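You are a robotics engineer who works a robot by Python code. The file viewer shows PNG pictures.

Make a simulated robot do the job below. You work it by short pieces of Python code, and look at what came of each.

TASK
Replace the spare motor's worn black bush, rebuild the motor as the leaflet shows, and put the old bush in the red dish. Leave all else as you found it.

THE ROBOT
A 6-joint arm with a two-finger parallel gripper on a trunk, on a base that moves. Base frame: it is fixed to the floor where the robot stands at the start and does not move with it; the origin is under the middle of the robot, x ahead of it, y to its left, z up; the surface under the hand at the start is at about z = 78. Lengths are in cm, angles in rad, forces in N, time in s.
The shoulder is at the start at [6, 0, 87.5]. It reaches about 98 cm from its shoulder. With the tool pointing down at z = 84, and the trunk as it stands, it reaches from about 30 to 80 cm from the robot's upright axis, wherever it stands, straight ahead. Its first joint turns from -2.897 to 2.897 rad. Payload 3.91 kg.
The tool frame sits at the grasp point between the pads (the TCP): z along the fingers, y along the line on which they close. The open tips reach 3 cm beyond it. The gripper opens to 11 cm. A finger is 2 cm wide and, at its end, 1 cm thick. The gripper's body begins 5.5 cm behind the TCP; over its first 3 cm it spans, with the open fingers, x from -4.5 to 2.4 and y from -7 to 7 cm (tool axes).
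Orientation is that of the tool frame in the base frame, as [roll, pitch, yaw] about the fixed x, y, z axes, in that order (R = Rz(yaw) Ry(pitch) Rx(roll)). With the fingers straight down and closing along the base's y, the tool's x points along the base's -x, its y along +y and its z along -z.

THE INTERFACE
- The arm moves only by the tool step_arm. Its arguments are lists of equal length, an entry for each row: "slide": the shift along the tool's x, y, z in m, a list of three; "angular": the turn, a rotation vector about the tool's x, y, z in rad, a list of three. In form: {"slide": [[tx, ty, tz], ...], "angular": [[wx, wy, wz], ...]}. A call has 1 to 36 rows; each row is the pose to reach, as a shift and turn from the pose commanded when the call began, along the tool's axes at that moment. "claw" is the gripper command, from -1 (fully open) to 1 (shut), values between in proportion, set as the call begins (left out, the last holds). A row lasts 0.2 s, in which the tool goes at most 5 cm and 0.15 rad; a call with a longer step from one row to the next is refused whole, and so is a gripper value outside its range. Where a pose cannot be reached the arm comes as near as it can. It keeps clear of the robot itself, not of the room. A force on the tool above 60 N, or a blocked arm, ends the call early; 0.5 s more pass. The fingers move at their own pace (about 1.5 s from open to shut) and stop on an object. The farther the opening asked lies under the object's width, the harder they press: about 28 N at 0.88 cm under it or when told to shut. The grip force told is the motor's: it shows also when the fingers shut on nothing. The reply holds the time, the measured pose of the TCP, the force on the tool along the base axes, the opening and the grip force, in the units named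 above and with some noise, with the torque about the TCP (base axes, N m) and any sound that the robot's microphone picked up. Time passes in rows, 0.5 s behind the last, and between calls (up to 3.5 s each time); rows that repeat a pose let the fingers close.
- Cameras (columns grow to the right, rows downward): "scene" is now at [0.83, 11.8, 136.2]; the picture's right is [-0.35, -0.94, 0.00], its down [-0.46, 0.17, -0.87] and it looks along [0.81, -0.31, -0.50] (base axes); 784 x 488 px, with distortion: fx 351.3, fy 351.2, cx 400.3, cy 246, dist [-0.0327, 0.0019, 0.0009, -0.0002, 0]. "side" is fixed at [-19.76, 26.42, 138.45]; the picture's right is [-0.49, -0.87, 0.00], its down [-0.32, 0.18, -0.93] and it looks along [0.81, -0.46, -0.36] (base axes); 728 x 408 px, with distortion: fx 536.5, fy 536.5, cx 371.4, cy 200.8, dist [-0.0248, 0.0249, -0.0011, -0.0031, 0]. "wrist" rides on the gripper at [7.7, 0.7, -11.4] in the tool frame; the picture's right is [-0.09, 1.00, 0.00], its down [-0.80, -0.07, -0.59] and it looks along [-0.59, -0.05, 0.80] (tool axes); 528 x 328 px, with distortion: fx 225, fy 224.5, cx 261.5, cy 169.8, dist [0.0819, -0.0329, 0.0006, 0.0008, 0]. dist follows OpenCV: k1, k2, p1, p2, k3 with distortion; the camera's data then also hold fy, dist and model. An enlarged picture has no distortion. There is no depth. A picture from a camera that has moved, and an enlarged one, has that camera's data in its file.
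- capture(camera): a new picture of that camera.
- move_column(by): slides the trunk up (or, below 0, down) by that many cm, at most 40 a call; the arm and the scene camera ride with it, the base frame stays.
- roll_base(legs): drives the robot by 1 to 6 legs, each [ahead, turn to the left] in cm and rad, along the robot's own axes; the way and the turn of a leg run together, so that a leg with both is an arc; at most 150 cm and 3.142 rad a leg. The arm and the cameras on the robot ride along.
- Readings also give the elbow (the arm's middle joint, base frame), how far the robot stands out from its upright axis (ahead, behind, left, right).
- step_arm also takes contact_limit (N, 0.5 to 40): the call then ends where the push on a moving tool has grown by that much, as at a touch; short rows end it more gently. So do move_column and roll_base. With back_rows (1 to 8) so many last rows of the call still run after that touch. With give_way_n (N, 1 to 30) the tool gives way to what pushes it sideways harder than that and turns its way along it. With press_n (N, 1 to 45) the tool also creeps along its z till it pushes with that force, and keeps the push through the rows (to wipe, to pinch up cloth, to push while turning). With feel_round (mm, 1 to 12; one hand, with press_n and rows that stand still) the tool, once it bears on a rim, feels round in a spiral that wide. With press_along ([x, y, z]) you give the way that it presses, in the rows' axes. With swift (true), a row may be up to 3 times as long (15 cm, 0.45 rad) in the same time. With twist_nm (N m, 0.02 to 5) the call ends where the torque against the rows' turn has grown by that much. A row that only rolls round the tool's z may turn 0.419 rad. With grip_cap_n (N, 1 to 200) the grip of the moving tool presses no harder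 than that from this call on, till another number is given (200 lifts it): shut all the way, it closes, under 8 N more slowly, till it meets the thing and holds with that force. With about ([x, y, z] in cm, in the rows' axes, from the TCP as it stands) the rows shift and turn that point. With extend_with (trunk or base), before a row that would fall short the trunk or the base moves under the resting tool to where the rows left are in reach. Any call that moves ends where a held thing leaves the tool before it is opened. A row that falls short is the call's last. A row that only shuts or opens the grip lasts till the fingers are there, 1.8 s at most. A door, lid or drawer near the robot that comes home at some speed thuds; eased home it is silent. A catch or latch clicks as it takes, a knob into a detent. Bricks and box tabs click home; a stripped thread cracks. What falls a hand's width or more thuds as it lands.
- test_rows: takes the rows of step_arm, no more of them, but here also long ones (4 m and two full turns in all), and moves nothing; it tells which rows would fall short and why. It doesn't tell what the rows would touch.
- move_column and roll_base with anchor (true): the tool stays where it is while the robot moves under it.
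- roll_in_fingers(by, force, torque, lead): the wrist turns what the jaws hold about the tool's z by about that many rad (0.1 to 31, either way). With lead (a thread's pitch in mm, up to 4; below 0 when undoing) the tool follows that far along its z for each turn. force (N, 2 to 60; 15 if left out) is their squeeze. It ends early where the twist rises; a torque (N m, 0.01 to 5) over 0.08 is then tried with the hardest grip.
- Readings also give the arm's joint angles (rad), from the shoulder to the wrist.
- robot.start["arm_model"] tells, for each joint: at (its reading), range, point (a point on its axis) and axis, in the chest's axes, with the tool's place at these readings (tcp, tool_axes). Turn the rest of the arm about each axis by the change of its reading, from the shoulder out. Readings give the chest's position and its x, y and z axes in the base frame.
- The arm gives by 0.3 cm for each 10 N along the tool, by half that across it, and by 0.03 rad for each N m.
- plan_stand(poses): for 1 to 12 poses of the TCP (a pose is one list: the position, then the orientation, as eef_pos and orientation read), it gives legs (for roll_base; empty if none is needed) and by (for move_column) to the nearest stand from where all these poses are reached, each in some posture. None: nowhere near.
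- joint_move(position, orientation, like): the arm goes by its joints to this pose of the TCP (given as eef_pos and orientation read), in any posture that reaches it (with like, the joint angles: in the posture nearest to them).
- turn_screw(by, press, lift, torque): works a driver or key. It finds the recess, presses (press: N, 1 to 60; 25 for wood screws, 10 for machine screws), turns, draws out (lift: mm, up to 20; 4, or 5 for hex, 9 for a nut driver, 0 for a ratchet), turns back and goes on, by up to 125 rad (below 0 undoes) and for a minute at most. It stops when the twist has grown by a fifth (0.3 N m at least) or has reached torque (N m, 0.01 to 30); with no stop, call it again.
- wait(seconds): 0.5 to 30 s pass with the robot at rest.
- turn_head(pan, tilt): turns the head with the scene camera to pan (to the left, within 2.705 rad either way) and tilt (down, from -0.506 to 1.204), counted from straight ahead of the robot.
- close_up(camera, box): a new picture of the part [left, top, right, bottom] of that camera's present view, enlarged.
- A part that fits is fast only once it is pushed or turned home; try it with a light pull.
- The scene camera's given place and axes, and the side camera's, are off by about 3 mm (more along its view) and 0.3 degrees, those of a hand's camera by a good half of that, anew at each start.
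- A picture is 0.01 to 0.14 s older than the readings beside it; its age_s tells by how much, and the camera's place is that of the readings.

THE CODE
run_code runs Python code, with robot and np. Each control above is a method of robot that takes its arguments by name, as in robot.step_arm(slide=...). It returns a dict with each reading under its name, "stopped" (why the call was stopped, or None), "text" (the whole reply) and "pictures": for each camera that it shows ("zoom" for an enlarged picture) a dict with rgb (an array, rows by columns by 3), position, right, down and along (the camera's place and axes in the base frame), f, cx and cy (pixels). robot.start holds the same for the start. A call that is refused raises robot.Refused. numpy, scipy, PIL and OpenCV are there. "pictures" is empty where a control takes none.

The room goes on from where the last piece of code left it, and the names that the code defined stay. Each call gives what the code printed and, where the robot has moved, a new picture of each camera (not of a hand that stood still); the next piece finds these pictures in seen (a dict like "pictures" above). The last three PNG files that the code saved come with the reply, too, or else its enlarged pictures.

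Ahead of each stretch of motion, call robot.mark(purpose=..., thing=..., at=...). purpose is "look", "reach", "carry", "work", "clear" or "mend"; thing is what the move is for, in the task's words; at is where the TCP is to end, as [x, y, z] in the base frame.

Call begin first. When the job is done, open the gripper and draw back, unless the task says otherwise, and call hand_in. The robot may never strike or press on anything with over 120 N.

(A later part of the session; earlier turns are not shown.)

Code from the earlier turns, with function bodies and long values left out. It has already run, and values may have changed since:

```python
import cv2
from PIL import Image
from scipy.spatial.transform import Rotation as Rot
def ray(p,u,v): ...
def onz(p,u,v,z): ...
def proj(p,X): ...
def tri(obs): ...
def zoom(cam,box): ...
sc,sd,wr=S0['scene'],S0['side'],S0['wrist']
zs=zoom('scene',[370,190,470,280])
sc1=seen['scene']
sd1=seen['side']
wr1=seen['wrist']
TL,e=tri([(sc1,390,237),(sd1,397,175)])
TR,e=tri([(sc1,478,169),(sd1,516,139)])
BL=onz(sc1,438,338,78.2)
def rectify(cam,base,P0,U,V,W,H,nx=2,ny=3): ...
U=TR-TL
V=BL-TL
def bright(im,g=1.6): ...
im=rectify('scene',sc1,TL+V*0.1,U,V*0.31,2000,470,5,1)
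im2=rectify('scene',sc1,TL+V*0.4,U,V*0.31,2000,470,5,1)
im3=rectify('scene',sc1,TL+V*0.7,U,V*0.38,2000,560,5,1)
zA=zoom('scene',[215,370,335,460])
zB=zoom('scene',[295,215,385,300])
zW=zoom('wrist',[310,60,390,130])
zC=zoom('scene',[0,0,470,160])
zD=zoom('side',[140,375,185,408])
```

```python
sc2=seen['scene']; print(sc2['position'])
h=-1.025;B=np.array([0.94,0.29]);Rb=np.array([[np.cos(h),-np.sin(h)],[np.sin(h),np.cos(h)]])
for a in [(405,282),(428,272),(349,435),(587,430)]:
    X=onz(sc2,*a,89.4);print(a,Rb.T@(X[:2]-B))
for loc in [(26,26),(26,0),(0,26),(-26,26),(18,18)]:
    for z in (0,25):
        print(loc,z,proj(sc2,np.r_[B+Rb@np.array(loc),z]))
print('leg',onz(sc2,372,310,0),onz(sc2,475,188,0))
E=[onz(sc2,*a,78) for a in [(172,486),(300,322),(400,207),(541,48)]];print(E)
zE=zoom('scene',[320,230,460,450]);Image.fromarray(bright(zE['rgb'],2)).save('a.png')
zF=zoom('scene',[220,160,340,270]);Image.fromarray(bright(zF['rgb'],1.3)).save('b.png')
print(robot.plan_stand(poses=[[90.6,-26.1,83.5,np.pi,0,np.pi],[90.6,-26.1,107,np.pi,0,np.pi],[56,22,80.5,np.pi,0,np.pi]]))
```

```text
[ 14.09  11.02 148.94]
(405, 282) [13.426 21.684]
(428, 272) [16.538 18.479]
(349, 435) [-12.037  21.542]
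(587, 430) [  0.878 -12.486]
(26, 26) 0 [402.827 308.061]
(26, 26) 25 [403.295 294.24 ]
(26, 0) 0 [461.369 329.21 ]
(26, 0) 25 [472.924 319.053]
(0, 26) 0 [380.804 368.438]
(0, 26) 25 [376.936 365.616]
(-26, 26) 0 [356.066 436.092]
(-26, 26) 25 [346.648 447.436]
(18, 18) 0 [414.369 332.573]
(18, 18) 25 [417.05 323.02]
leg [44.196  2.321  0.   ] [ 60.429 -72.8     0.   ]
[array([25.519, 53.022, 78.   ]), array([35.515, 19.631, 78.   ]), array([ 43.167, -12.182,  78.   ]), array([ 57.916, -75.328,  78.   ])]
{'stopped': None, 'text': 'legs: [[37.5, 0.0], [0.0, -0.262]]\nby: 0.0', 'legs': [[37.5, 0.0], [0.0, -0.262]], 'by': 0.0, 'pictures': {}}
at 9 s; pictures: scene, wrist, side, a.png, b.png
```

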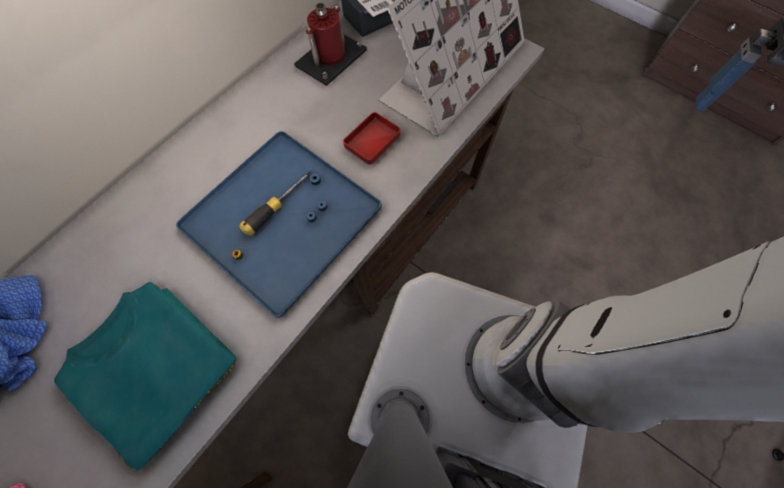

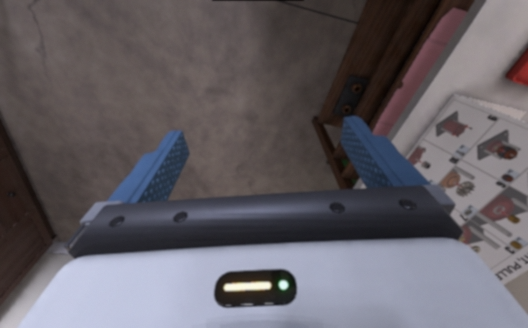

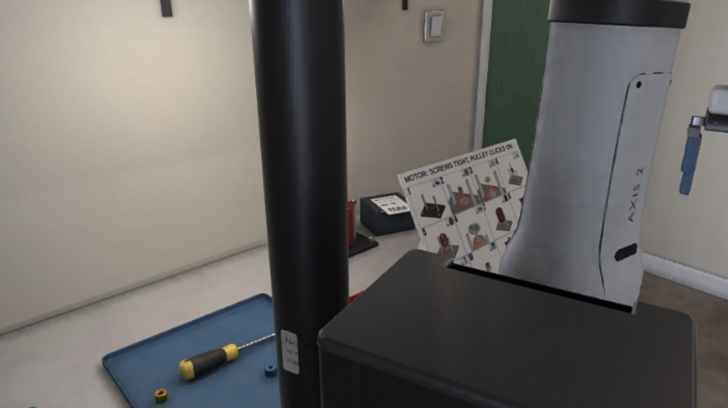

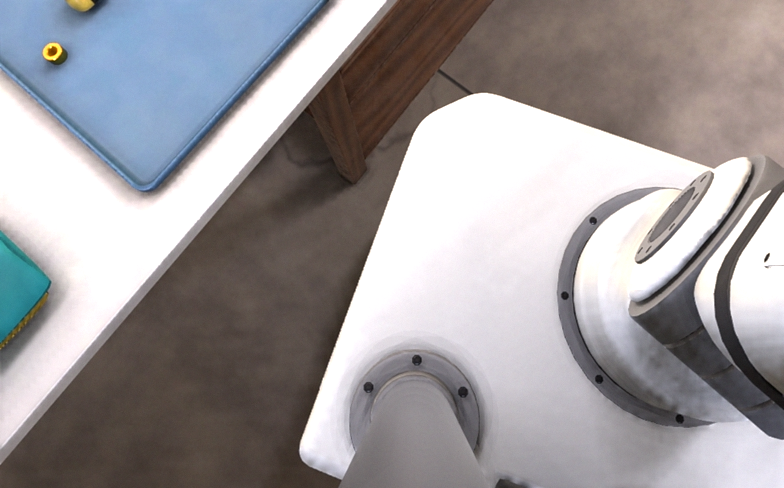

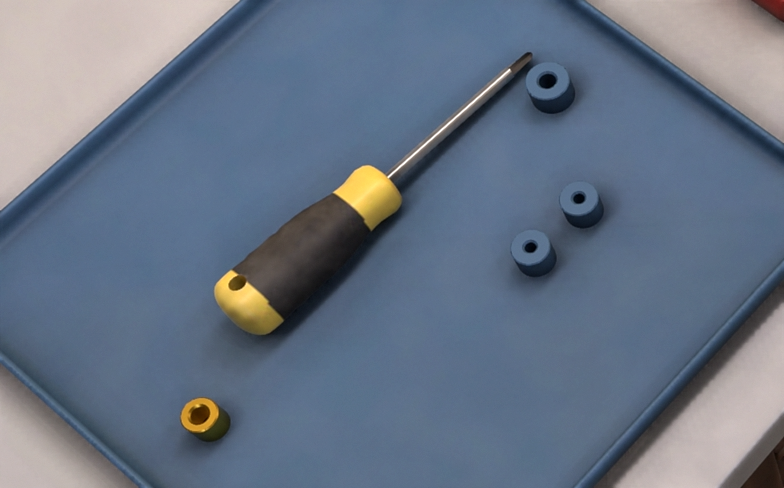

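```python
robot.mark(purpose='reach',thing='stand in front of the spare motor',at=[50,-52,118])
r=robot.roll_base(legs=[[30,0],[0,0.675]]); print(r['text'])
r=robot.turn_head(pan=0.42,tilt=0.78); print(r['text'])
```

```text
time_s: 13.5
eef_pos: [27.74, -67.53, 118.37]
orientation: [-3.141, 0.0, 2.159]
force: [0.3, -0.1, 0.6]
moment: [0.01, 0.04, -0.03]
grip_width: 11.02
grip_force: 0.1
joint angles: [0.379, -0.077, 0.0, 1.93, -0.002, 1.285, -0.379]
elbow: [20.42, -31.27, 145.85]
trunk travel left (down, up): [-47.9, 13.1]
robot x, y, heading: [16.64, -26.04, -0.98]
stands out: [45.7, 26.0, 26.3, 26.3]
chest position: [16.75, -26.0, 105.43]
chest axes: [[0.5547, -0.8321, 0.0], [0.8321, 0.5547, 0.0], [0.0, 0.0, 1.0]]
head pan, tilt: [0.349, 1.199]
stops so far: 1
stopped in leg 2: the robot was blocked (the scanner: something stands in the base's way); the commanded pose is now the measured one
time_s: 14.8
eef_pos: [27.74, -67.53, 118.37]
orientation: [-3.141, 0.0, 2.159]
force: [0.7, 0.5, 0.2]
moment: [0.02, 0.03, 0.02]
grip_width: 11.02
grip_force: 0.0
joint angles: [0.379, -0.077, 0.0, 1.93, -0.002, 1.285, -0.379]
elbow: [20.42, -31.27, 145.85]
trunk travel left (down, up): [-47.9, 13.1]
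robot x, y, heading: [16.64, -26.04, -0.98]
stands out: [45.7, 26.0, 27.3, 26.3]
chest position: [16.75, -26.0, 105.43]
chest axes: [[0.5547, -0.832, 0.0], [0.832, 0.5547, 0.0], [0.0, 0.0, 1.0]]
head pan, tilt: [0.422, 0.78]
stops so far: 1
at 15 s; pictures: scene, wrist, side
```

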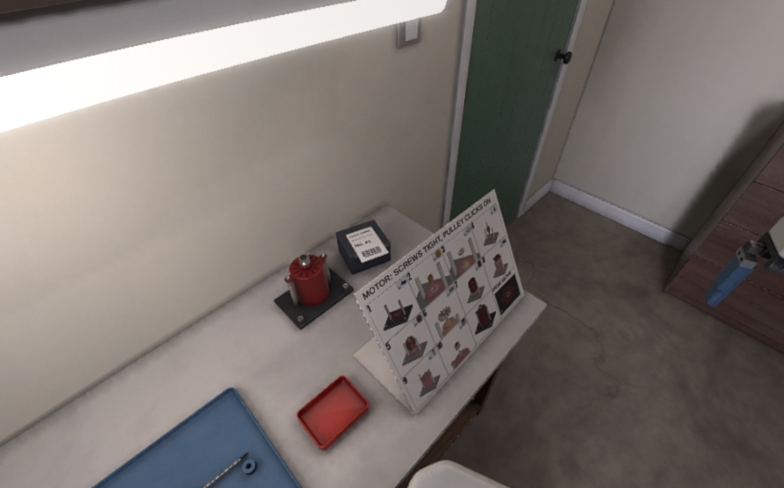

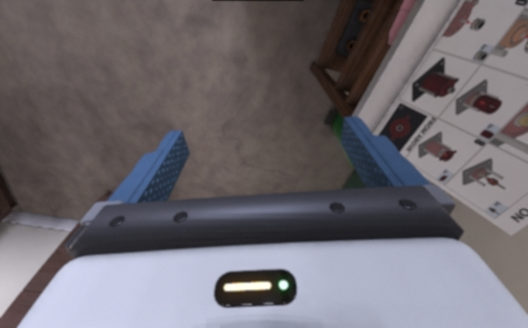

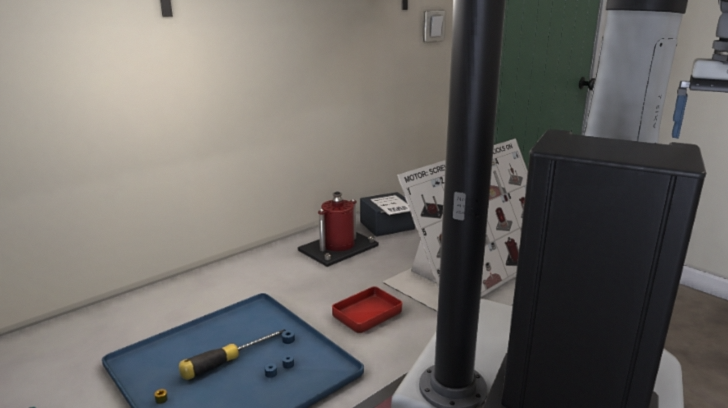

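```python
sc3=seen['scene']
zG=zoom('scene',[265,240,365,335]); zH=zoom('side',[290,185,385,270])
robot.mark(purpose='mend',thing='stand in front of the spare motor',at=[51,-37,118])
r=robot.roll_base(legs=[[-11.5,0],[0,0.84],[2.6,0]]); print(r['text'])
r=robot.turn_head(pan=0.05,tilt=0.8); print(r['text'])
```

```text
time_s: 19.5
eef_pos: [51.75, -35.7, 118.33]
orientation: [-3.141, 0.002, 3.025]
force: [-0.5, -0.7, -0.2]
moment: [-0.05, -0.02, -0.05]
grip_width: 11.02
grip_force: 0.2
joint angles: [0.38, -0.077, 0.0, 1.932, 0.002, 1.285, -0.38]
elbow: [19.47, -18.15, 145.43]
trunk travel left (down, up): [-47.9, 13.1]
robot x, y, heading: [12.76, -16.91, -0.118]
stands out: [45.7, 26.0, 27.3, 26.3]
chest position: [12.89, -17.13, 105.37]
chest axes: [[0.9931, -0.1174, -0.0002], [0.1174, 0.9931, -0.0001], [0.0002, 0.0, 1.0]]
head pan, tilt: [0.422, 0.78]
stops so far: 1
time_s: 20.7
eef_pos: [51.72, -35.7, 118.34]
orientation: [-3.141, 0.002, 3.025]
force: [0.2, -0.9, 0.0]
moment: [-0.01, -0.01, 0.0]
grip_width: 11.02
grip_force: 0.1
joint angles: [0.38, -0.077, 0.0, 1.932, 0.0, 1.285, -0.38]
elbow: [19.47, -18.15, 145.43]
trunk travel left (down, up): [-47.9, 13.1]
robot x, y, heading: [12.75, -16.91, -0.118]
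stands out: [45.7, 26.0, 26.3, 26.3]
chest position: [12.86, -17.13, 105.37]
chest axes: [[0.9931, -0.1175, 0.0], [0.1175, 0.9931, 0.0], [0.0, 0.0, 1.0]]
head pan, tilt: [0.052, 0.799]
stops so far: 1
at 21 s; pictures: scene, wrist, side, 057_zoom.png, 058_zoom.png
```

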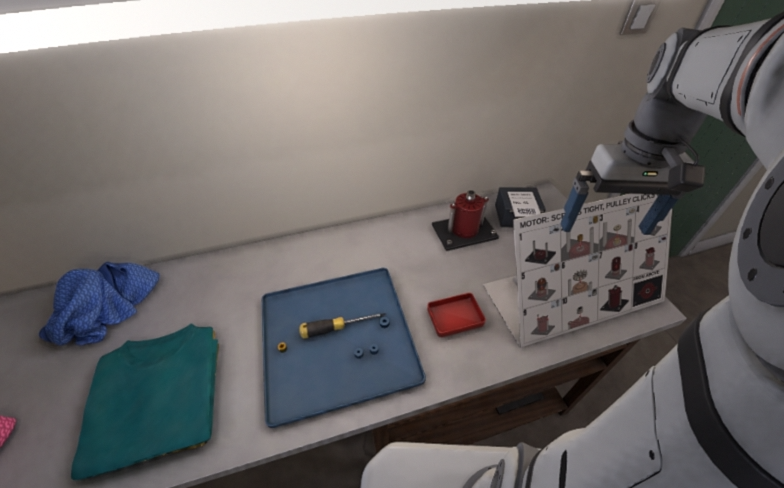

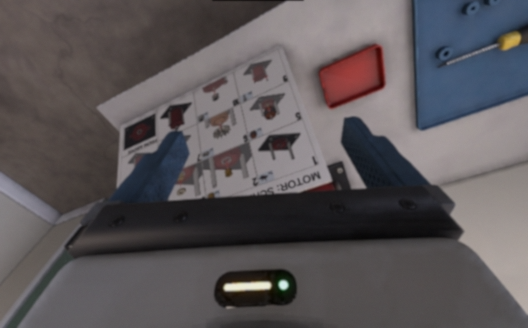

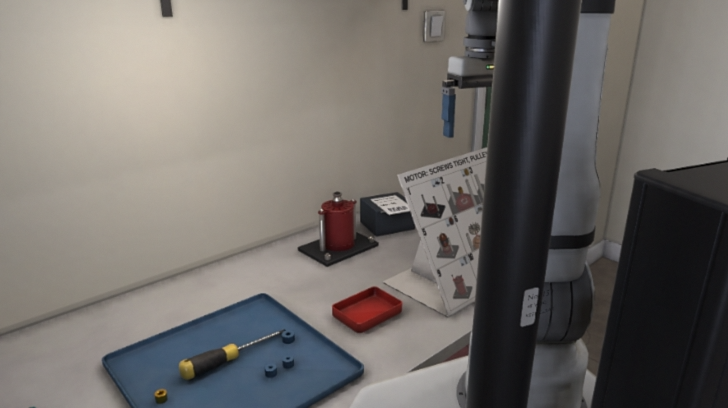

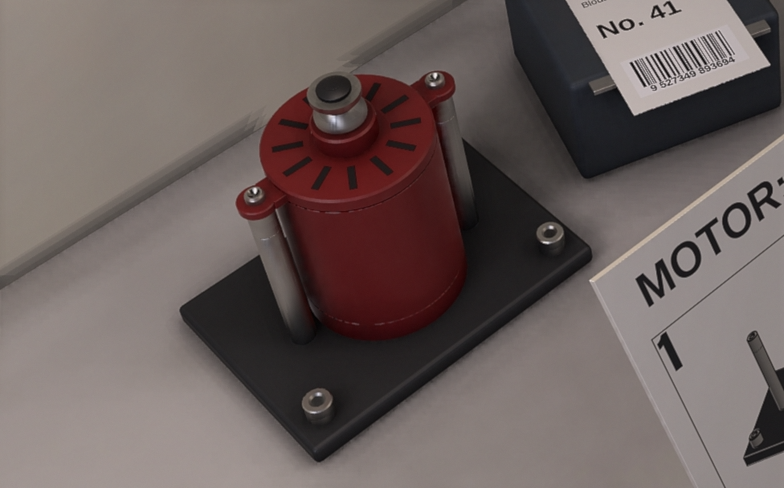

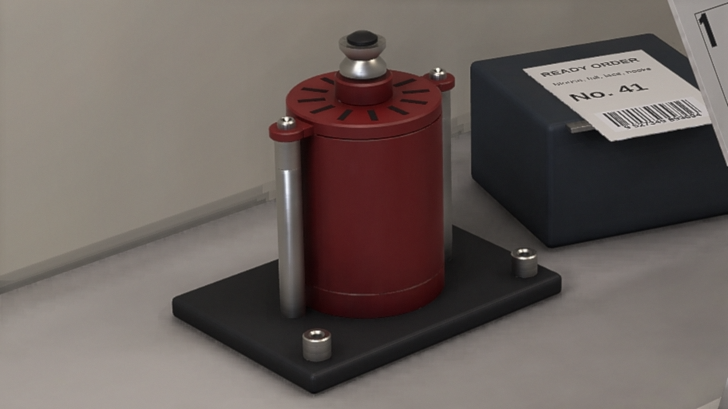

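```python
sc4=seen['scene']; wr4=seen['wrist']
zI=zoom('scene',[425,183,510,253]); zJ=zoom('scene',[270,295,400,370]); zK=zoom('side',[145,315,305,408])
zL=zoom('wrist',[425,0,528,75])
```

```text
at 21 s; pictures: 063_zoom.png, 064_zoom.png, 065_zoom.png
```

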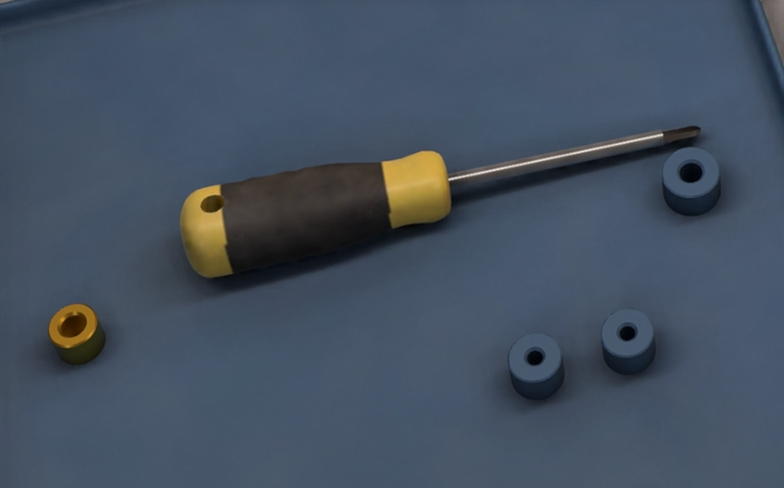

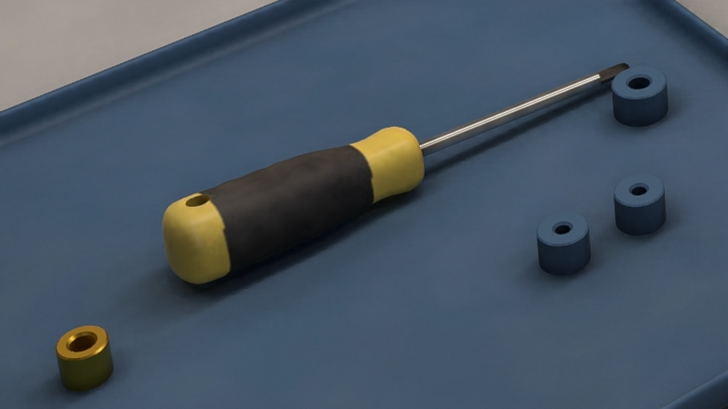

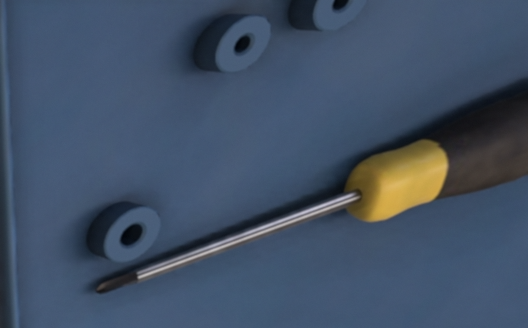

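```python
def show(z,name,g=1.0,s=1):
    im=Image.fromarray(bright(z['rgb'],g))
    if s!=1: im=im.resize((int(im.width*s),int(im.height*s)),Image.BICUBIC)
    im.save(name)
show(zI,'a.png',1.4)
P={}
for n,obs in {'h3':[(zJ,691,171),(zK,639,81),(zL,132,234),(zA,597,80),(zF,547,79)],
 'h2':[(zJ,627,331),(zK,639,189),(zL,243,43),(zA,618,244),(zF,579,197)],
 'h1':[(zJ,535,356),(zK,563,228),(zA,548,316),(zF,530,246)],
 'bush':[(zJ,73,325),(zK,82,342),(zF,200,413)],
 'tip':[(zJ,701,129),(zL,96,289),(zA,582,43),(zF,532,53)],
 'neck':[(zJ,450,180),(zK,423,149),(zL,360,195),(zA,380,214),(zF,389,179)],
 'hole':[(zJ,212,204),(zK,197,200),(zA,155,375),(zF,238,283)],
 'top':[(zs,353,103),(zB,357,89),(zG,334,88),(zH,362,37)],
 'scrL':[(zs,279,177),(zB,290,188),(zG,254,194),(zH,287,121)],
 'scrR':[(zs,423,133),(zB,434,91),(zG,435,78),(zH,438,71)],
 'boltL':[(zs,296,369),(zB,349,388),(zG,317,400),(zH,316,335)],
 'boltR':[(zB,537,244),(zG,550,232),(zH,524,254)]}.items():
    X,e=tri(obs);P[n]=X;print(n,X,e, tri([o for o in obs if o[0] is not zK and o[0] is not zH and o[0] is not zL])[0])
def size(z,X,px): return px/z['f']*((X-z['position'])@z['along'])
print('h3 hole',size(zJ,P['h3'],19),size(zJ,P['h3'],25),'od',size(zJ,P['h3'],57))
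print('h2 hole',size(zJ,P['h2'],14),'od',size(zJ,P['h2'],52))
print('bush od',size(zJ,P['bush'],49),'id',size(zJ,P['bush'],23))
print('shaft',size(zJ,P['neck'],13),'handle',size(zJ,P['hole'],96))
print('housing',size(zH,P['top'],132))
```

```text
h3 [60.323 -1.088 79.938] [0.072, 0.123, 0.175, 0.058, 0.242] [60.037 -1.021 80.567]
h2 [53.606  1.516 79.93 ] [0.082, 0.142, 0.135, 0.054, 0.196] [53.347  1.556 80.59 ]
h1 [53.06   4.899 79.641] [0.089, 0.092, 0.097, 0.156] [52.647  4.934 80.468]
bush [55.478 22.16  79.695] [0.103, 0.08, 0.126] [55.021 21.981 80.543]
tip [62.783 -1.536 79.129] [0.056, 0.207, 0.038, 0.185] [62.665 -1.484 79.425]
neck [60.608  8.335 79.809] [0.12, 0.306, 0.059, 0.066, 0.171] [60.402  8.375 80.29 ]
hole [59.179 17.136 81.482] [0.075, 0.068, 0.058, 0.117] [58.756 17.041 82.185]
top [ 91.011 -26.371  93.106] [0.192, 0.047, 0.058, 0.179] [ 90.876 -26.277  93.267]
scrL [ 89.922 -21.542  89.872] [0.171, 0.085, 0.044, 0.221] [ 89.831 -21.454  90.014]
scrR [ 92.282 -31.317  89.919] [0.179, 0.078, 0.054, 0.207] [ 92.081 -31.18   90.148]
boltL [ 85.134 -20.692  80.288] [0.147, 0.058, 0.055, 0.154] [ 84.957 -20.61   80.531]
boltR [ 88.608 -34.505  80.022] [0.101, 0.076, 0.092] [ 88.248 -34.296  80.487]
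h3 hole 0.7490476751907752 0.9855890463036515 od 2.2471430255723255
h2 hole 0.5200702453805011 od 1.931689482841861
bush od 1.8325730070575506 id 0.86018732984334
shaft 0.5116445160172055 handle 3.6597928989414723
housing 6.6865540008468045
at 21 s; pictures: a.png
```

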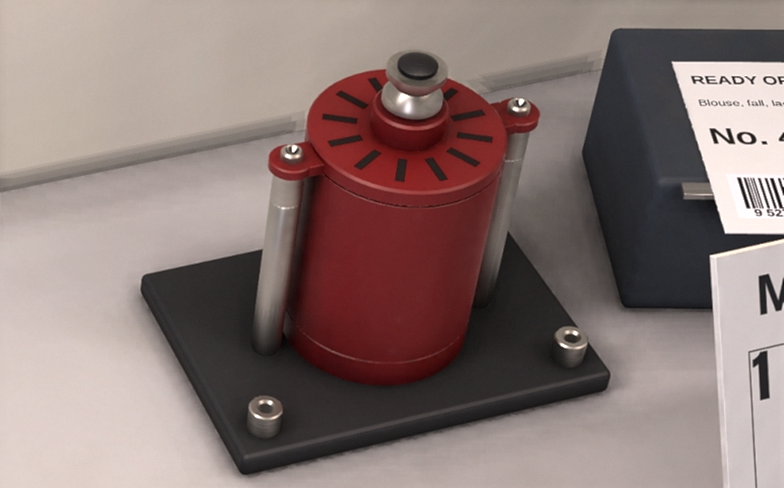

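```python
zM=zoom('scene',[550,120,720,245]);show(zM,'a.png',1.3,1.5)
zN=zoom('side',[420,45,510,145]);show(zN,'b.png',1.3,1.5)
zO=zoom('wrist',[310,100,470,230]);show(zO,'c.png',1.3,1.5)
for i in range(4):
    r=robot.capture(camera='wrist'); print(r.keys() if i==0 else '', r.get('eef_pos'),r.get('orientation'),r['pictures']['wrist']['position'],r['pictures']['wrist']['along'],r['pictures']['wrist']['right'])
print(r['text'])
```

```text
dict_keys(['stopped', 'text', 'taken', 'pictures']) None None [ 44.05 -34.06 129.63] [ 0.584 -0.121 -0.803] [0.206 0.979 0.001]
 None None [ 44.05 -34.06 129.63] [ 0.584 -0.121 -0.803] [0.206 0.979 0.001]
 None None [ 44.05 -34.06 129.63] [ 0.584 -0.121 -0.803] [0.206 0.979 0.001]
 None None [ 44.05 -34.06 129.63] [ 0.584 -0.121 -0.803] [0.206 0.979 0.001]
taken
at 21 s; pictures: a.png, b.png, c.png
```

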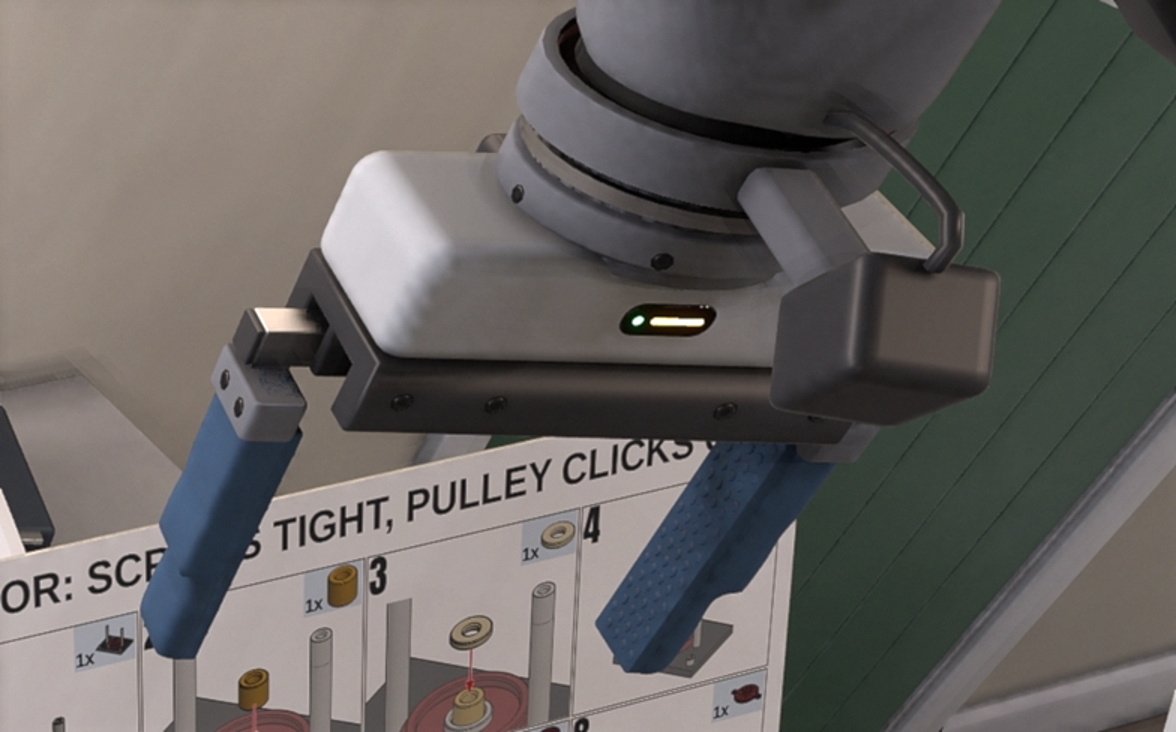

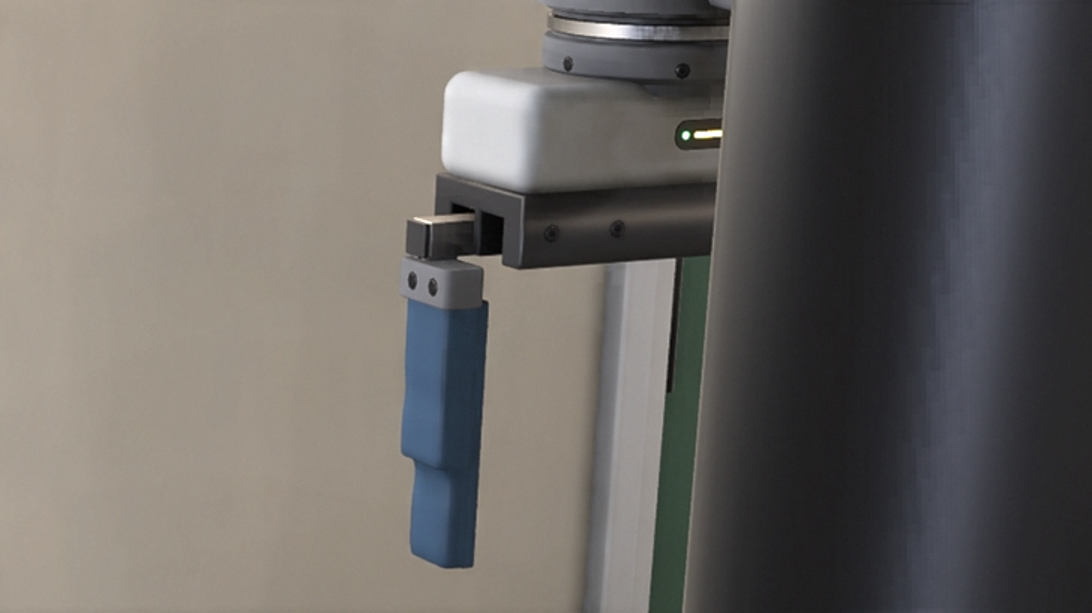

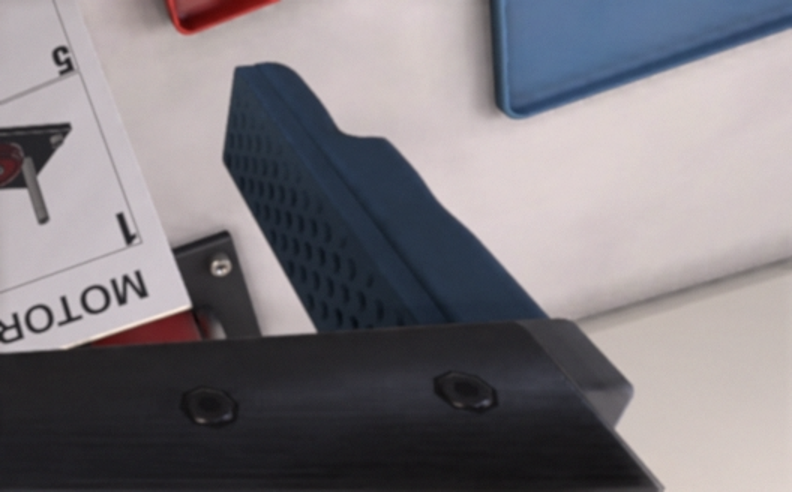

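```python
from scipy.spatial.transform import Slerp
TH=0.245
Nn=np.array([np.cos(TH),np.sin(TH),0]);Tt=np.array([-np.sin(TH),np.cos(TH),0]);Z=np.array([0,0,1.])
def nt(n,t,z): return n*Nn+t*Tt+z*Z
def tont(X): return np.array([X@Nn,X@Tt,X[2]])
def R_of(o): return Rot.from_euler('xyz',o).as_matrix()
def Rd(deg):
    a=np.radians(deg);y=np.array([np.cos(a),np.sin(a),0]);z=-Z
    return np.stack([np.cross(y,z),y,z],1)
def claw_of(w): return float(np.clip(1-w/5.5,-1,1))
class St: pass
st=St(); st.p=np.array([51.735,-35.7,118.335]); st.R=R_of([-3.141,0.002,3.025]); st.log=[]; st.last=None
def rv(Ra,Rb): return Rot.from_matrix(Ra.T@Rb).as_rotvec()
def rows_of(poses):
    return [list(map(float,st.R.T@(p-st.p)/100)) for p,R in poses],[list(map(float,rv(st.R,R))) for p,R in poses]
def path(wps,v=4.0,w=0.135,blend=4.0,acc=1.3,vend=0.35):
    """wps: list of (p,R[,vmax on the way to it]); corner-blended, eased rows"""
    pts=[(st.p,st.R,v)]+[(np.array(x[0],float),x[1],x[2] if len(x)>2 else v) for x in wps]
    n=len(pts); Ps=np.array([x[0] for x in pts]); L=np.linalg.norm(np.diff(Ps,axis=0),axis=1)
    sl=Slerp(np.arange(n),Rot.from_matrix([x[1] for x in pts]))
    u=np.linspace(0,n-1,400*(n-1)+1); X=np.stack([np.interp(u,np.arange(n),Ps[:,k]) for k in range(3)],1)
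    for i in range(1,n-1):
        b=min(blend,0.45*L[i-1],0.45*L[i])
        if b<1e-3: continue
        u0,u1=i-b/L[i-1],i+b/L[i]; m=(u>=u0)&(u<=u1)
        s=np.interp(u[m],[u0,i,u1],[0,.5,1])[:,None]
        A=Ps[i]+(Ps[i-1]-Ps[i])*b/L[i-1];C=Ps[i]+(Ps[i+1]-Ps[i])*b/L[i]
        X[m]=(1-s)**2*A+2*s*(1-s)*Ps[i]+s**2*C
    Rs=sl(u); dl=np.linalg.norm(np.diff(X,axis=0),axis=1); da=(Rs[:-1].inv()*Rs[1:]).magnitude()
    ds=np.maximum(np.maximum(dl,da*v/w),1e-9)
    vm=np.array([pts[min(int(x)+1,n-1)][2] for x in u]); vm[0]=min(vm[0],0.6); vm[-1]=min(vm[-1],vend)
    for i in range(1,len(u)): vm[i]=min(vm[i],np.sqrt(vm[i-1]**2+2*acc*ds[i-1]))
    for i in range(len(u)-2,-1,-1): vm[i]=min(vm[i],np.sqrt(vm[i+1]**2+2*acc*0.7*ds[i]))
    T=np.r_[0,np.cumsum(ds/(0.5*(vm[1:]+vm[:-1])))]; N=max(1,int(np.ceil(T[-1])))
    uu=np.interp(np.arange(1,N+1)*T[-1]/N,T,u)
    return [(np.array([np.interp(x,u,X[:,k]) for k in range(3)]),sl(min(x,n-1)).as_matrix()) for x in uu]
def note(r,quiet=False):
    st.last=r; st.mp=np.array(r['eef_pos'],float); st.mR=R_of(r['orientation']); st.log.append({k:v for k,v in r.items() if k!='pictures'})
    if not quiet:
        known=('time_s','eef_pos','orientation','force:','moment','grip_','joint angles','elbow','trunk travel','robot x','stands out','chest','head pan','stops so far')
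        extra=[l for l in r['text'].split('\n') if not l.startswith(known)]
        print('t',r['time_s'],'pos',st.mp,'err',st.mp-st.p,'rot',st.R@rv(st.R,st.mR),'F',r['force'],'M',r['moment'],'w',r['grip_width'],'g',r['grip_force'],*extra)
def run(poses,w=None,quiet=False,**kw):
    r=None
    for i in range(0,len(poses),36):
        ch=poses[i:i+36]; s,a=rows_of(ch)
        if w is not None: kw['claw']=claw_of(w)
        r=robot.step_arm(slide=s,angular=a,**kw)
        if r['stopped']:
            st.p=np.array(r['eef_pos'],float); st.R=R_of(r['orientation']); note(r); print('STOPPED',r['stopped']); return r
        st.p,st.R=ch[-1][0].copy(),ch[-1][1].copy(); note(r,quiet)
    return r
def go(wps,w=None,v=4.0,blend=4.0,hold=0,**kw):
    ps=path(wps,v=v,blend=blend); return run(ps+[ps[-1]]*hold,w=w,**kw)
def test(wps,**k):
    ps=path(wps,**k); s,a=rows_of(ps[::max(1,len(ps)//35+1)]+[ps[-1]]); print(len(ps),robot.test_rows(slide=s,angular=a)['text'])
def grip(w,n=1,**kw): return run([(st.p,st.R)]*n,w=w,**kw)
RM=Rd(170); M0=np.array([90.95,-26.33,0])
wps=[(nt(46,-33,108.5),Rd(105)),(nt(68,-33,106),Rd(145)),(M0+101*Z,RM)]
test(wps,blend=8)
```

```text
18 every row is in reach
at 21 s; pictures: scene, wrist, side
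```

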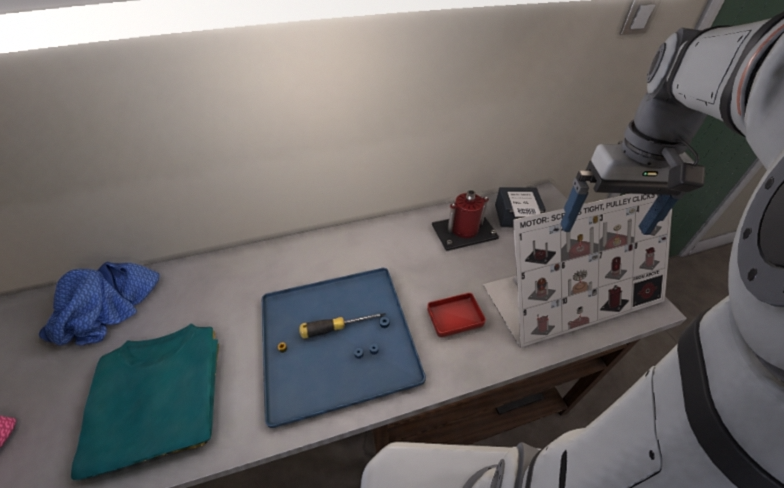

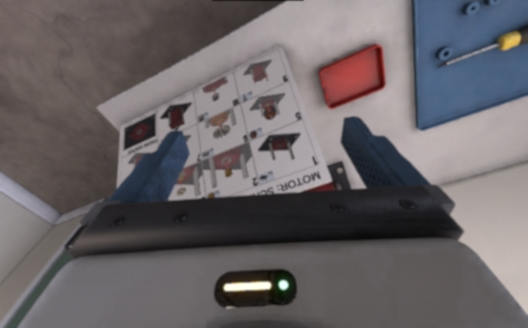

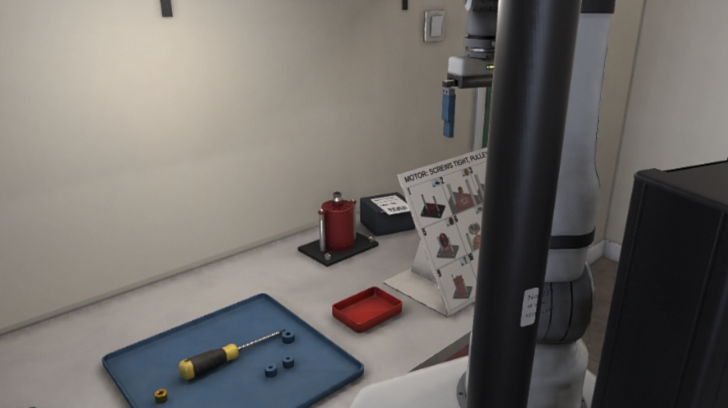

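```python
fL0=zoom('wrist',[140,110,228,165]); fR0=zoom('wrist',[310,105,398,160]); pose_f0=(st.p.copy(),st.R.copy())
robot.mark(purpose='reach',thing='pulley',at=[90.95,-26.33,94.5])
r=go(wps,w=4.5,blend=8)
print(r['text'])
w1=r['pictures']['wrist']; print(st.R.T@(w1['position']-st.mp), st.mR.T@w1['along'],st.mR.T@w1['right'])
```

```text
t 24.8 pos [ 90.81 -26.24 100.73] err [-0.14  0.09 -0.27] rot [ 0.002 -0.002  0.   ] F [-0.4, 0.6, -0.5] M [0.0, 0.0, -0.01] w 4.52 g 0.0 joints allow a turn about the tool's z of: [4.363, -1.396]
time_s: 24.8
eef_pos: [90.81, -26.24, 100.73]
orientation: [-3.14, 0.002, -1.745]
force: [-0.4, 0.6, -0.5]
moment: [0.0, 0.0, -0.01]
grip_width: 4.52
grip_force: 0.0
joint angles: [0.0, 0.981, 0.0, 0.777, 0.002, 1.382, -1.513]
elbow: [53.99, -21.89, 124.97]
joints allow a turn about the tool's z of: [4.363, -1.396]
trunk travel left (down, up): [-47.9, 13.1]
robot x, y, heading: [12.75, -16.91, -0.12]
stands out: [84.2, 26.0, 26.3, 26.3]
chest position: [12.89, -17.12, 105.37]
chest axes: [[0.9931, -0.1176, -0.0002], [0.1176, 0.9931, -0.0002], [0.0002, 0.0001, 1.0]]
head pan, tilt: [0.052, 0.799]
stops so far: 1
Traceback (most recent call last):
  File "code17", line 6, in <module>
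    w1=r['pictures']['wrist']; print(st.R.T@(w1['position']-st.mp), st.mR.T@w1['along'],st.mR.T@w1['right'])
       ~~~~~~~~~~~~~^^^^^^^^^
KeyError: 'wrist'
at 25 s; pictures: scene, wrist, side, 075_zoom.png, 076_zoom.png
```

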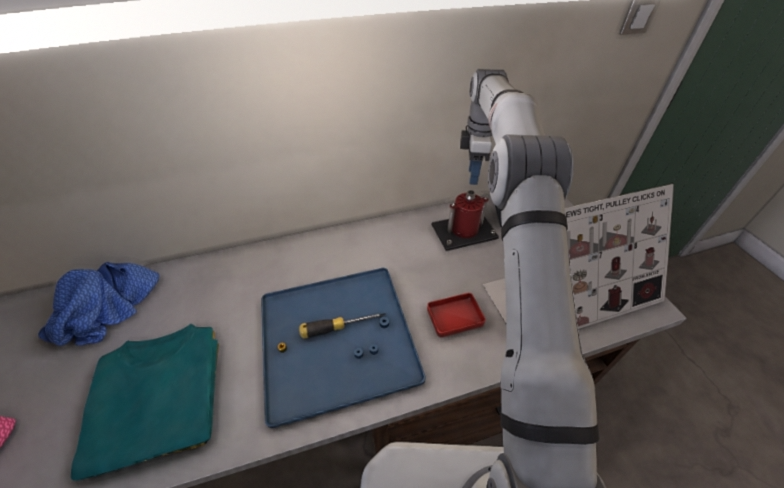

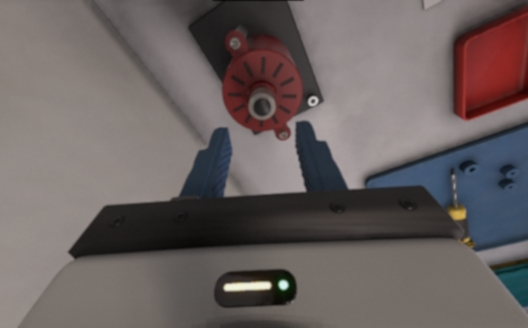

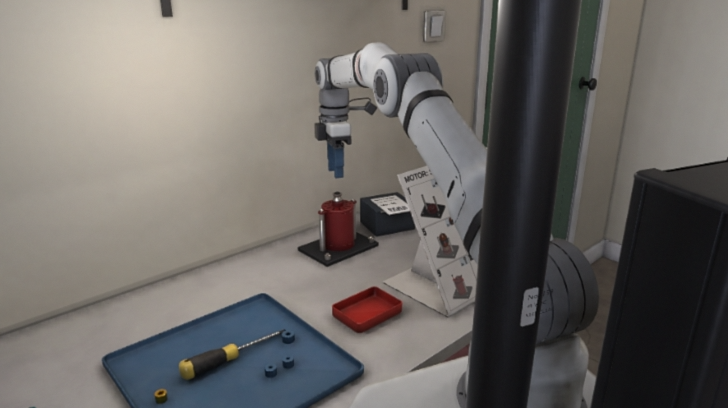

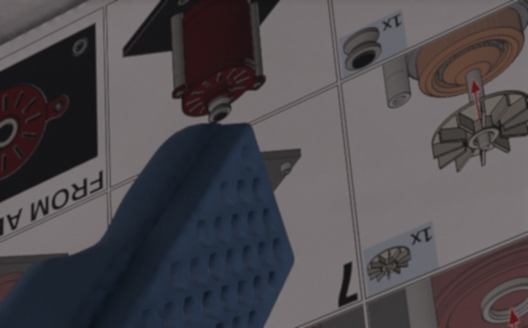

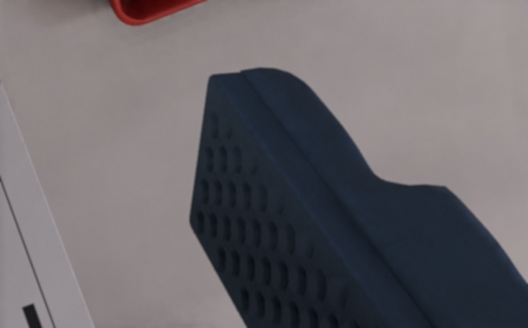

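```python
w1=seen['wrist']; print(st.mR.T@(w1['position']-st.mp), st.mR.T@w1['along'],st.mR.T@w1['right'])
for w_,p_,o_ in [(wr,[40.61,-13.78,100.28],[-3.141,0,-3.141]),(wr1,[10.2,-41.74,118.36],[-3.14,0,2.117]),(wr4,[51.72,-35.7,118.34],[-3.141,.002,3.025])]:
    R=R_of(o_);print(R.T@(w_['position']-p_),R.T@w_['along'],R.T@w_['right'])
m1=zoom('wrist',[200,20,330,150]);show(m1,'a.png',1.3,2)
f1=zoom('wrist',[205,110,320,170]);show(f1,'b.png',1.5,2)
s1=zoom('side',[295,135,385,235]);h1=zoom('scene',[430,160,510,225])
Image.fromarray(bright(np.vstack([s1['rgb'],h1['rgb'][:,:728]]),1.4)).save('c.png')
```

```text
[  7.589   0.541 -11.576] [-0.592 -0.054  0.804] [-0.089  0.996  0.001]
[  7.65    0.678 -11.36 ] [-0.592 -0.05   0.804] [-0.088  0.996 -0.002]
[  7.688   0.676 -11.381] [-0.594 -0.051  0.803] [-0.089  0.996 -0.003]
[  7.786   0.73  -11.306] [-0.592 -0.052  0.804] [-0.09   0.996 -0.002]
at 25 s; pictures: a.png, b.png, c.png
```

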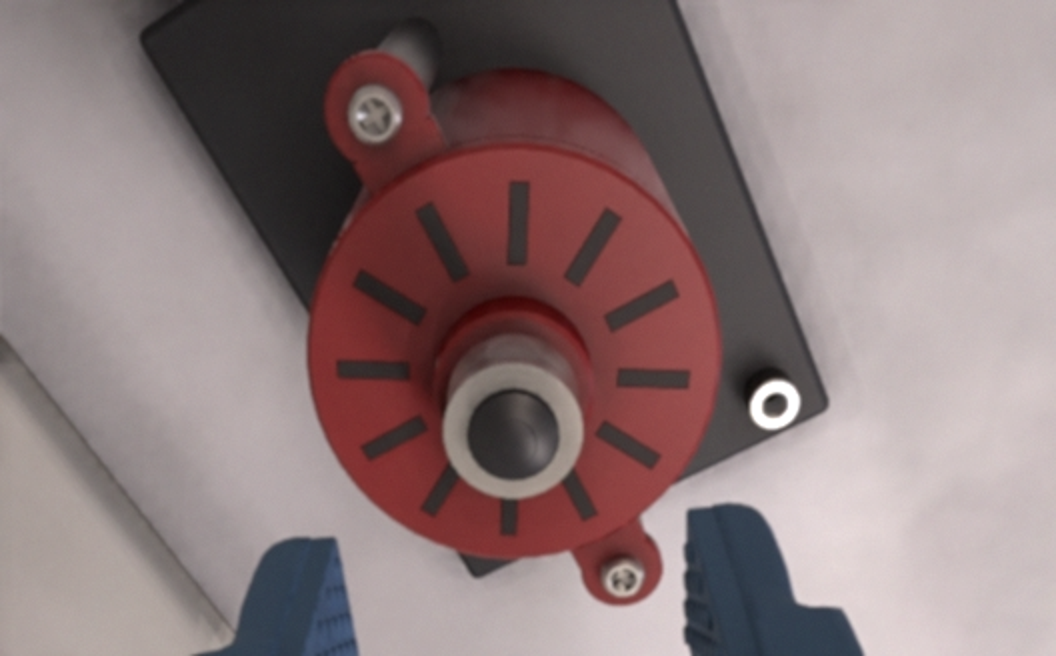

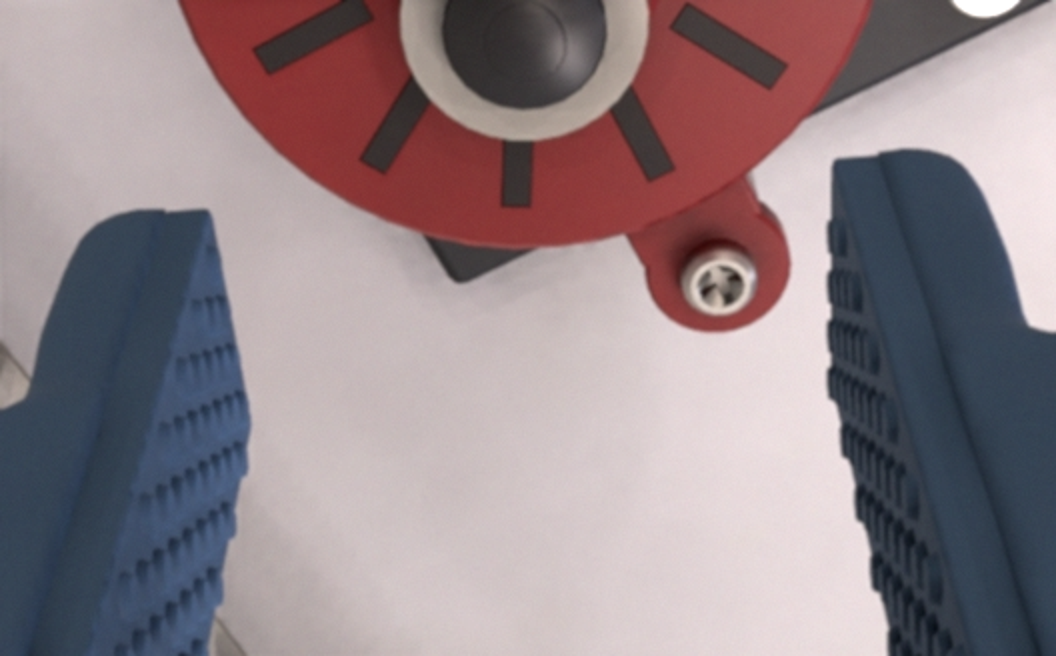

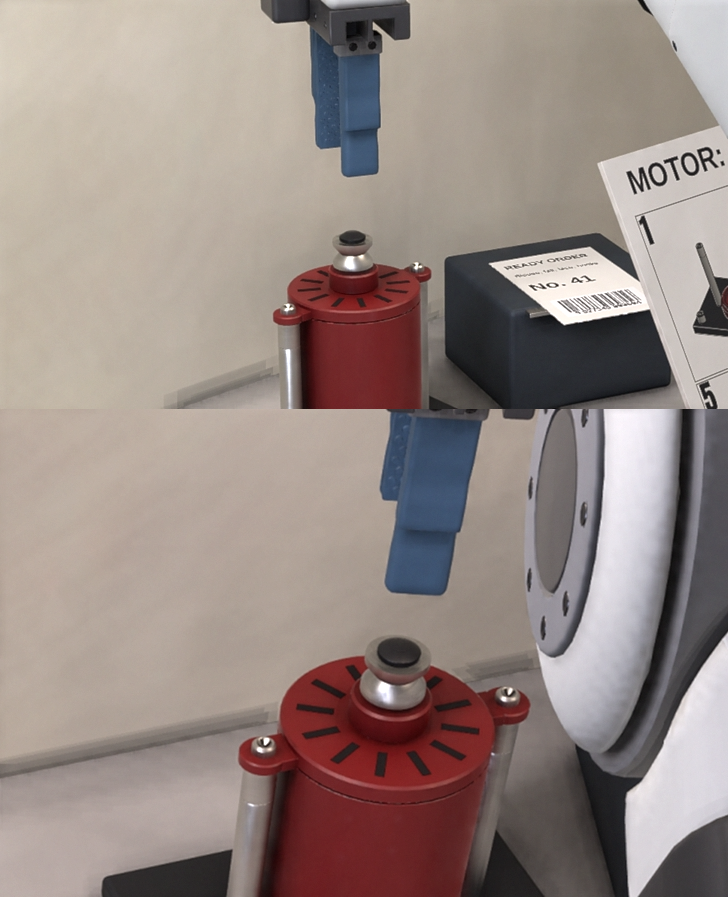

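```python
from scipy.optimize import least_squares
CAx=np.array([[-0.089,0.996,-0.002],[0,0,0],[-0.5925,-0.0515,0.804]]);CAx[2]/=np.linalg.norm(CAx[2]);CAx[0]-=CAx[2]*(CAx[0]@CAx[2]);CAx[0]/=np.linalg.norm(CAx[0]);CAx[1]=np.cross(CAx[2],CAx[0])
print(CAx)
def camR(p): return np.stack([p['right'],p['down'],p['along']],0)
def toolcam(z,full,c):  # zoom camera expressed in the tool frame
    Rw=camR(full).T@CAx   # world<-tool
    q=dict(z); q['position']=c
    for k in ('right','down','along'): q[k]=Rw.T@z[k]
    return q
print(np.allclose(fL0['along'],wr4['along']),fL0['f'],fL0['cx'],fL0['cy'])
obsF=[(fL0,wr4,(250,124),(1,-5.51)),(fL0,wr4,(294,258),(-1,-5.51)),(fR0,wr4,(210,76),(1,5.51)),(fR0,wr4,(190,220),(-1,5.51)),
(f1,w1,(104,105),(1,-2.26)),(f1,w1,(123,214),(-1,-2.26)),(f1,w1,(417.5,80),(1,2.26)),(f1,w1,(416,192),(-1,2.26))]
def res(x):
    return np.concatenate([proj(toolcam(z,f,x[:3]),np.array([a*x[3],b+np.sign(b)*x[4],3.0]))-uv for z,f,uv,(a,b) in obsF])
s=least_squares(res,[7.7,.7,-11.4,1,0]);print(s.x,s.fun)
for n,uv,uh,us in [('top',(513/2,432/2),(398,651-409),(352,236)),('scrR',(375/2,115/2),(507,694-409),(417,266)),('scrL',(623/2,578/2),(264,743-409),(288,308))]:
    print(n,tri([(m1,*uv),(h1,*uh),(s1,*us)]),tri([(m1,*uv),(h1,*uh)]),tri([(m1,*uv),(s1,*us)]))
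```

```text
[[-0.089  0.996 -0.002]
 [-0.801 -0.073 -0.595]
 [-0.592 -0.051  0.804]]
True 1348.0 720.8 356.8
[  7.794   0.591 -11.609   0.96    0.139] [-0.415  1.499  0.043  2.92  -0.682 -1.845 -0.145 -0.037 -0.419  0.948  1.381 -1.551 -0.325 -0.187  1.089 -2.357]
top (array([ 90.958, -26.382,  93.058]), [0.171, 0.28, 0.112]) (array([ 90.969, -26.353,  93.13 ]), [0.224, 0.224]) (array([ 90.879, -26.473,  92.981]), [0.032, 0.032])
scrR (array([ 92.071, -31.234,  89.915]), [0.116, 0.295, 0.19]) (array([ 92.047, -31.174,  90.134]), [0.186, 0.186]) (array([ 91.996, -31.32 ,  89.781]), [0.019, 0.019])
scrL (array([ 89.816, -21.538,  89.873]), [0.115, 0.286, 0.177]) (array([ 89.833, -21.511,  90.001]), [0.194, 0.194]) (array([ 89.721, -21.597,  89.767]), [0.026, 0.026])
at 25 s; pictures: none, as the robot has not moved
```

```python
from scipy.ndimage import map_coordinates, gaussian_filter
C0=np.array([7.7,0.7,-11.4]); CC=np.array([7.79,0.59,-11.61])
def toolpose(full):
    Rw=camR(full).T@CAx; Rw=Rot.from_matrix(Rw).as_matrix(); return np.array(full['position'])-Rw@C0,Rw
def wfull(): return robot.capture(camera='wrist')['pictures']['wrist']
def fixw(z,full):
    p,R=toolpose(full); q=dict(z); q['position']=p+R@CC; q['tp']=p; q['tR']=R; q['cmd']=(st.p.copy(),st.R.copy()); return q
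FULL={}
def look(cam,X,half,name=None,g=1.4,s=1.5):
    """enlarged picture round world point X, half = half height in cm"""
    full=robot.capture(camera=cam)['pictures'][cam]; f=fixw(full,full) if cam=='wrist' else full
    uv=proj(f,np.array(X,float)); d=np.linalg.norm(np.array(X)-f['position']); H,W=full['rgb'].shape[:2]
    hp=max(half*f['f']/d,H/12); box=[uv[0]-hp*W/H,uv[1]-hp,uv[0]+hp*W/H,uv[1]+hp]
    box=[max(box[0],0),max(box[1],0),min(box[2],W),min(box[3],H)]
    z=zoom(cam,box)
    if cam=='wrist': z=fixw(z,full)
    if name: show(z,name,g,s)
    return z
def circ(z,C,r,band=0.12,arc=(0,360),ch=None,sign=0,fixr=False,it=3,n=90,sig=0.8,axes=None):
    """fit a circle in the plane through C (level by default) to edges of picture z"""
    im=gaussian_filter(z['rgb'].astype(float),(sig,sig,0)); C=np.array(C,float).copy()
    e1,e2=axes if axes is not None else (np.array([1.,0,0]),np.array([0,1.,0]))
    arcs=arc if isinstance(arc,list) else [arc]
    a=np.radians(np.concatenate([np.linspace(*x,n//len(arcs),endpoint=False) for x in arcs])); D=np.cos(a)[:,None]*e1+np.sin(a)[:,None]*e2
    for k in range(it):
        b=band if k==0 else band*0.6; rr=r+np.linspace(-b,b,61)
        X=C+D[:,None,:]*rr[None,:,None]; uv=proj(z,X.reshape(-1,3))
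        V=np.stack([map_coordinates(im[...,c],[uv[:,1],uv[:,0]],order=1,mode='nearest') for c in range(3)],-1).reshape(len(a),61,3)
        G=np.gradient(V,axis=1); G=np.linalg.norm(G,axis=2) if ch is None else (G@np.array(ch,float))
        if ch is not None: G=G*sign if sign else abs(G)
        j=G[:,2:-2].argmax(1)+2; wgt=np.clip(G[np.arange(len(a)),j],0,None); wgt=np.sqrt(np.minimum(wgt/(np.median(wgt)+1e-9),1.3))
        E=np.stack([np.cos(a),np.sin(a)],1)*rr[j][:,None]
        f=(lambda x:wgt*(np.linalg.norm(E-x[:2],axis=1)-(r if fixr else x[2])))
        s=least_squares(f,[0,0,r],loss='cauchy',f_scale=0.01); pts=C+E[:,:1]*e1+E[:,1:]*e2
        C=C+s.x[0]*e1+s.x[1]*e2; r=r if fixr else s.x[2]
    z.setdefault('ov',[]).append((C.copy(),r,pts,(e1,e2)))
    return C,round(float(r),3),round(float(np.median(abs(s.fun))),4)
def draw(z,name,circles=(),pts=(),g=1.4,s=2):
    im=np.ascontiguousarray(np.array(Image.fromarray(bright(z['rgb'],g)).resize((int(z['rgb'].shape[1]*s),int(z['rgb'].shape[0]*s)),Image.BICUBIC)))
    a=np.linspace(0,2*np.pi,48,endpoint=False)
    def dots(X,col,rad=1):
        for u in np.atleast_2d(proj(z,X)): cv2.circle(im,(int(round(((u[0]+.5)*s-.5)*16)),int(round(((u[1]+.5)*s-.5)*16))),rad*16,col,-1,cv2.LINE_AA,4)
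    for C,r,_,(e1,e2) in z.get('ov',[]): dots(C+r*(np.cos(a)[:,None]*e1+np.sin(a)[:,None]*e2),(0,255,0)); dots(C,(0,255,0),2)
    for C,r in circles: dots(np.array(C)+r*np.stack([np.cos(a),np.sin(a),0*a],1),(0,255,255))
    for X in pts: dots(np.array(X),(255,255,0),2)
    if name: Image.fromarray(im).save(name)
    return im
m1c=look('wrist',[90.9,-26.4,90.5],5.2); print(m1c['tp'],m1c['tp']-st.p)
c=onz(fixw(m1,w1),513/2,430/2,92.8); print(circ(m1c,c,1.1))
c=onz(fixw(m1,w1),514/2,352/2,89.9); print(circ(m1c,c,3.4,band=0.25))
for uv in [(375/2,115/2),(623/2,578/2)]:
    print(circ(m1c,onz(fixw(m1,w1),*uv,89.7),0.4))
draw(m1c,'a.png')
```

```text
[ 91.014 -26.176 100.9  ] [ 0.064  0.154 -0.1  ]
(array([ 91.006, -26.457,  92.8  ]), 1.215, 0.005)
(array([ 90.893, -26.936,  89.9  ]), 3.487, 0.0635)
(array([ 92.185, -31.326,  89.7  ]), 0.336, 0.0192)
(array([ 89.841, -21.482,  89.7  ]), 0.395, 0.0118)
at 25 s; pictures: a.png
```

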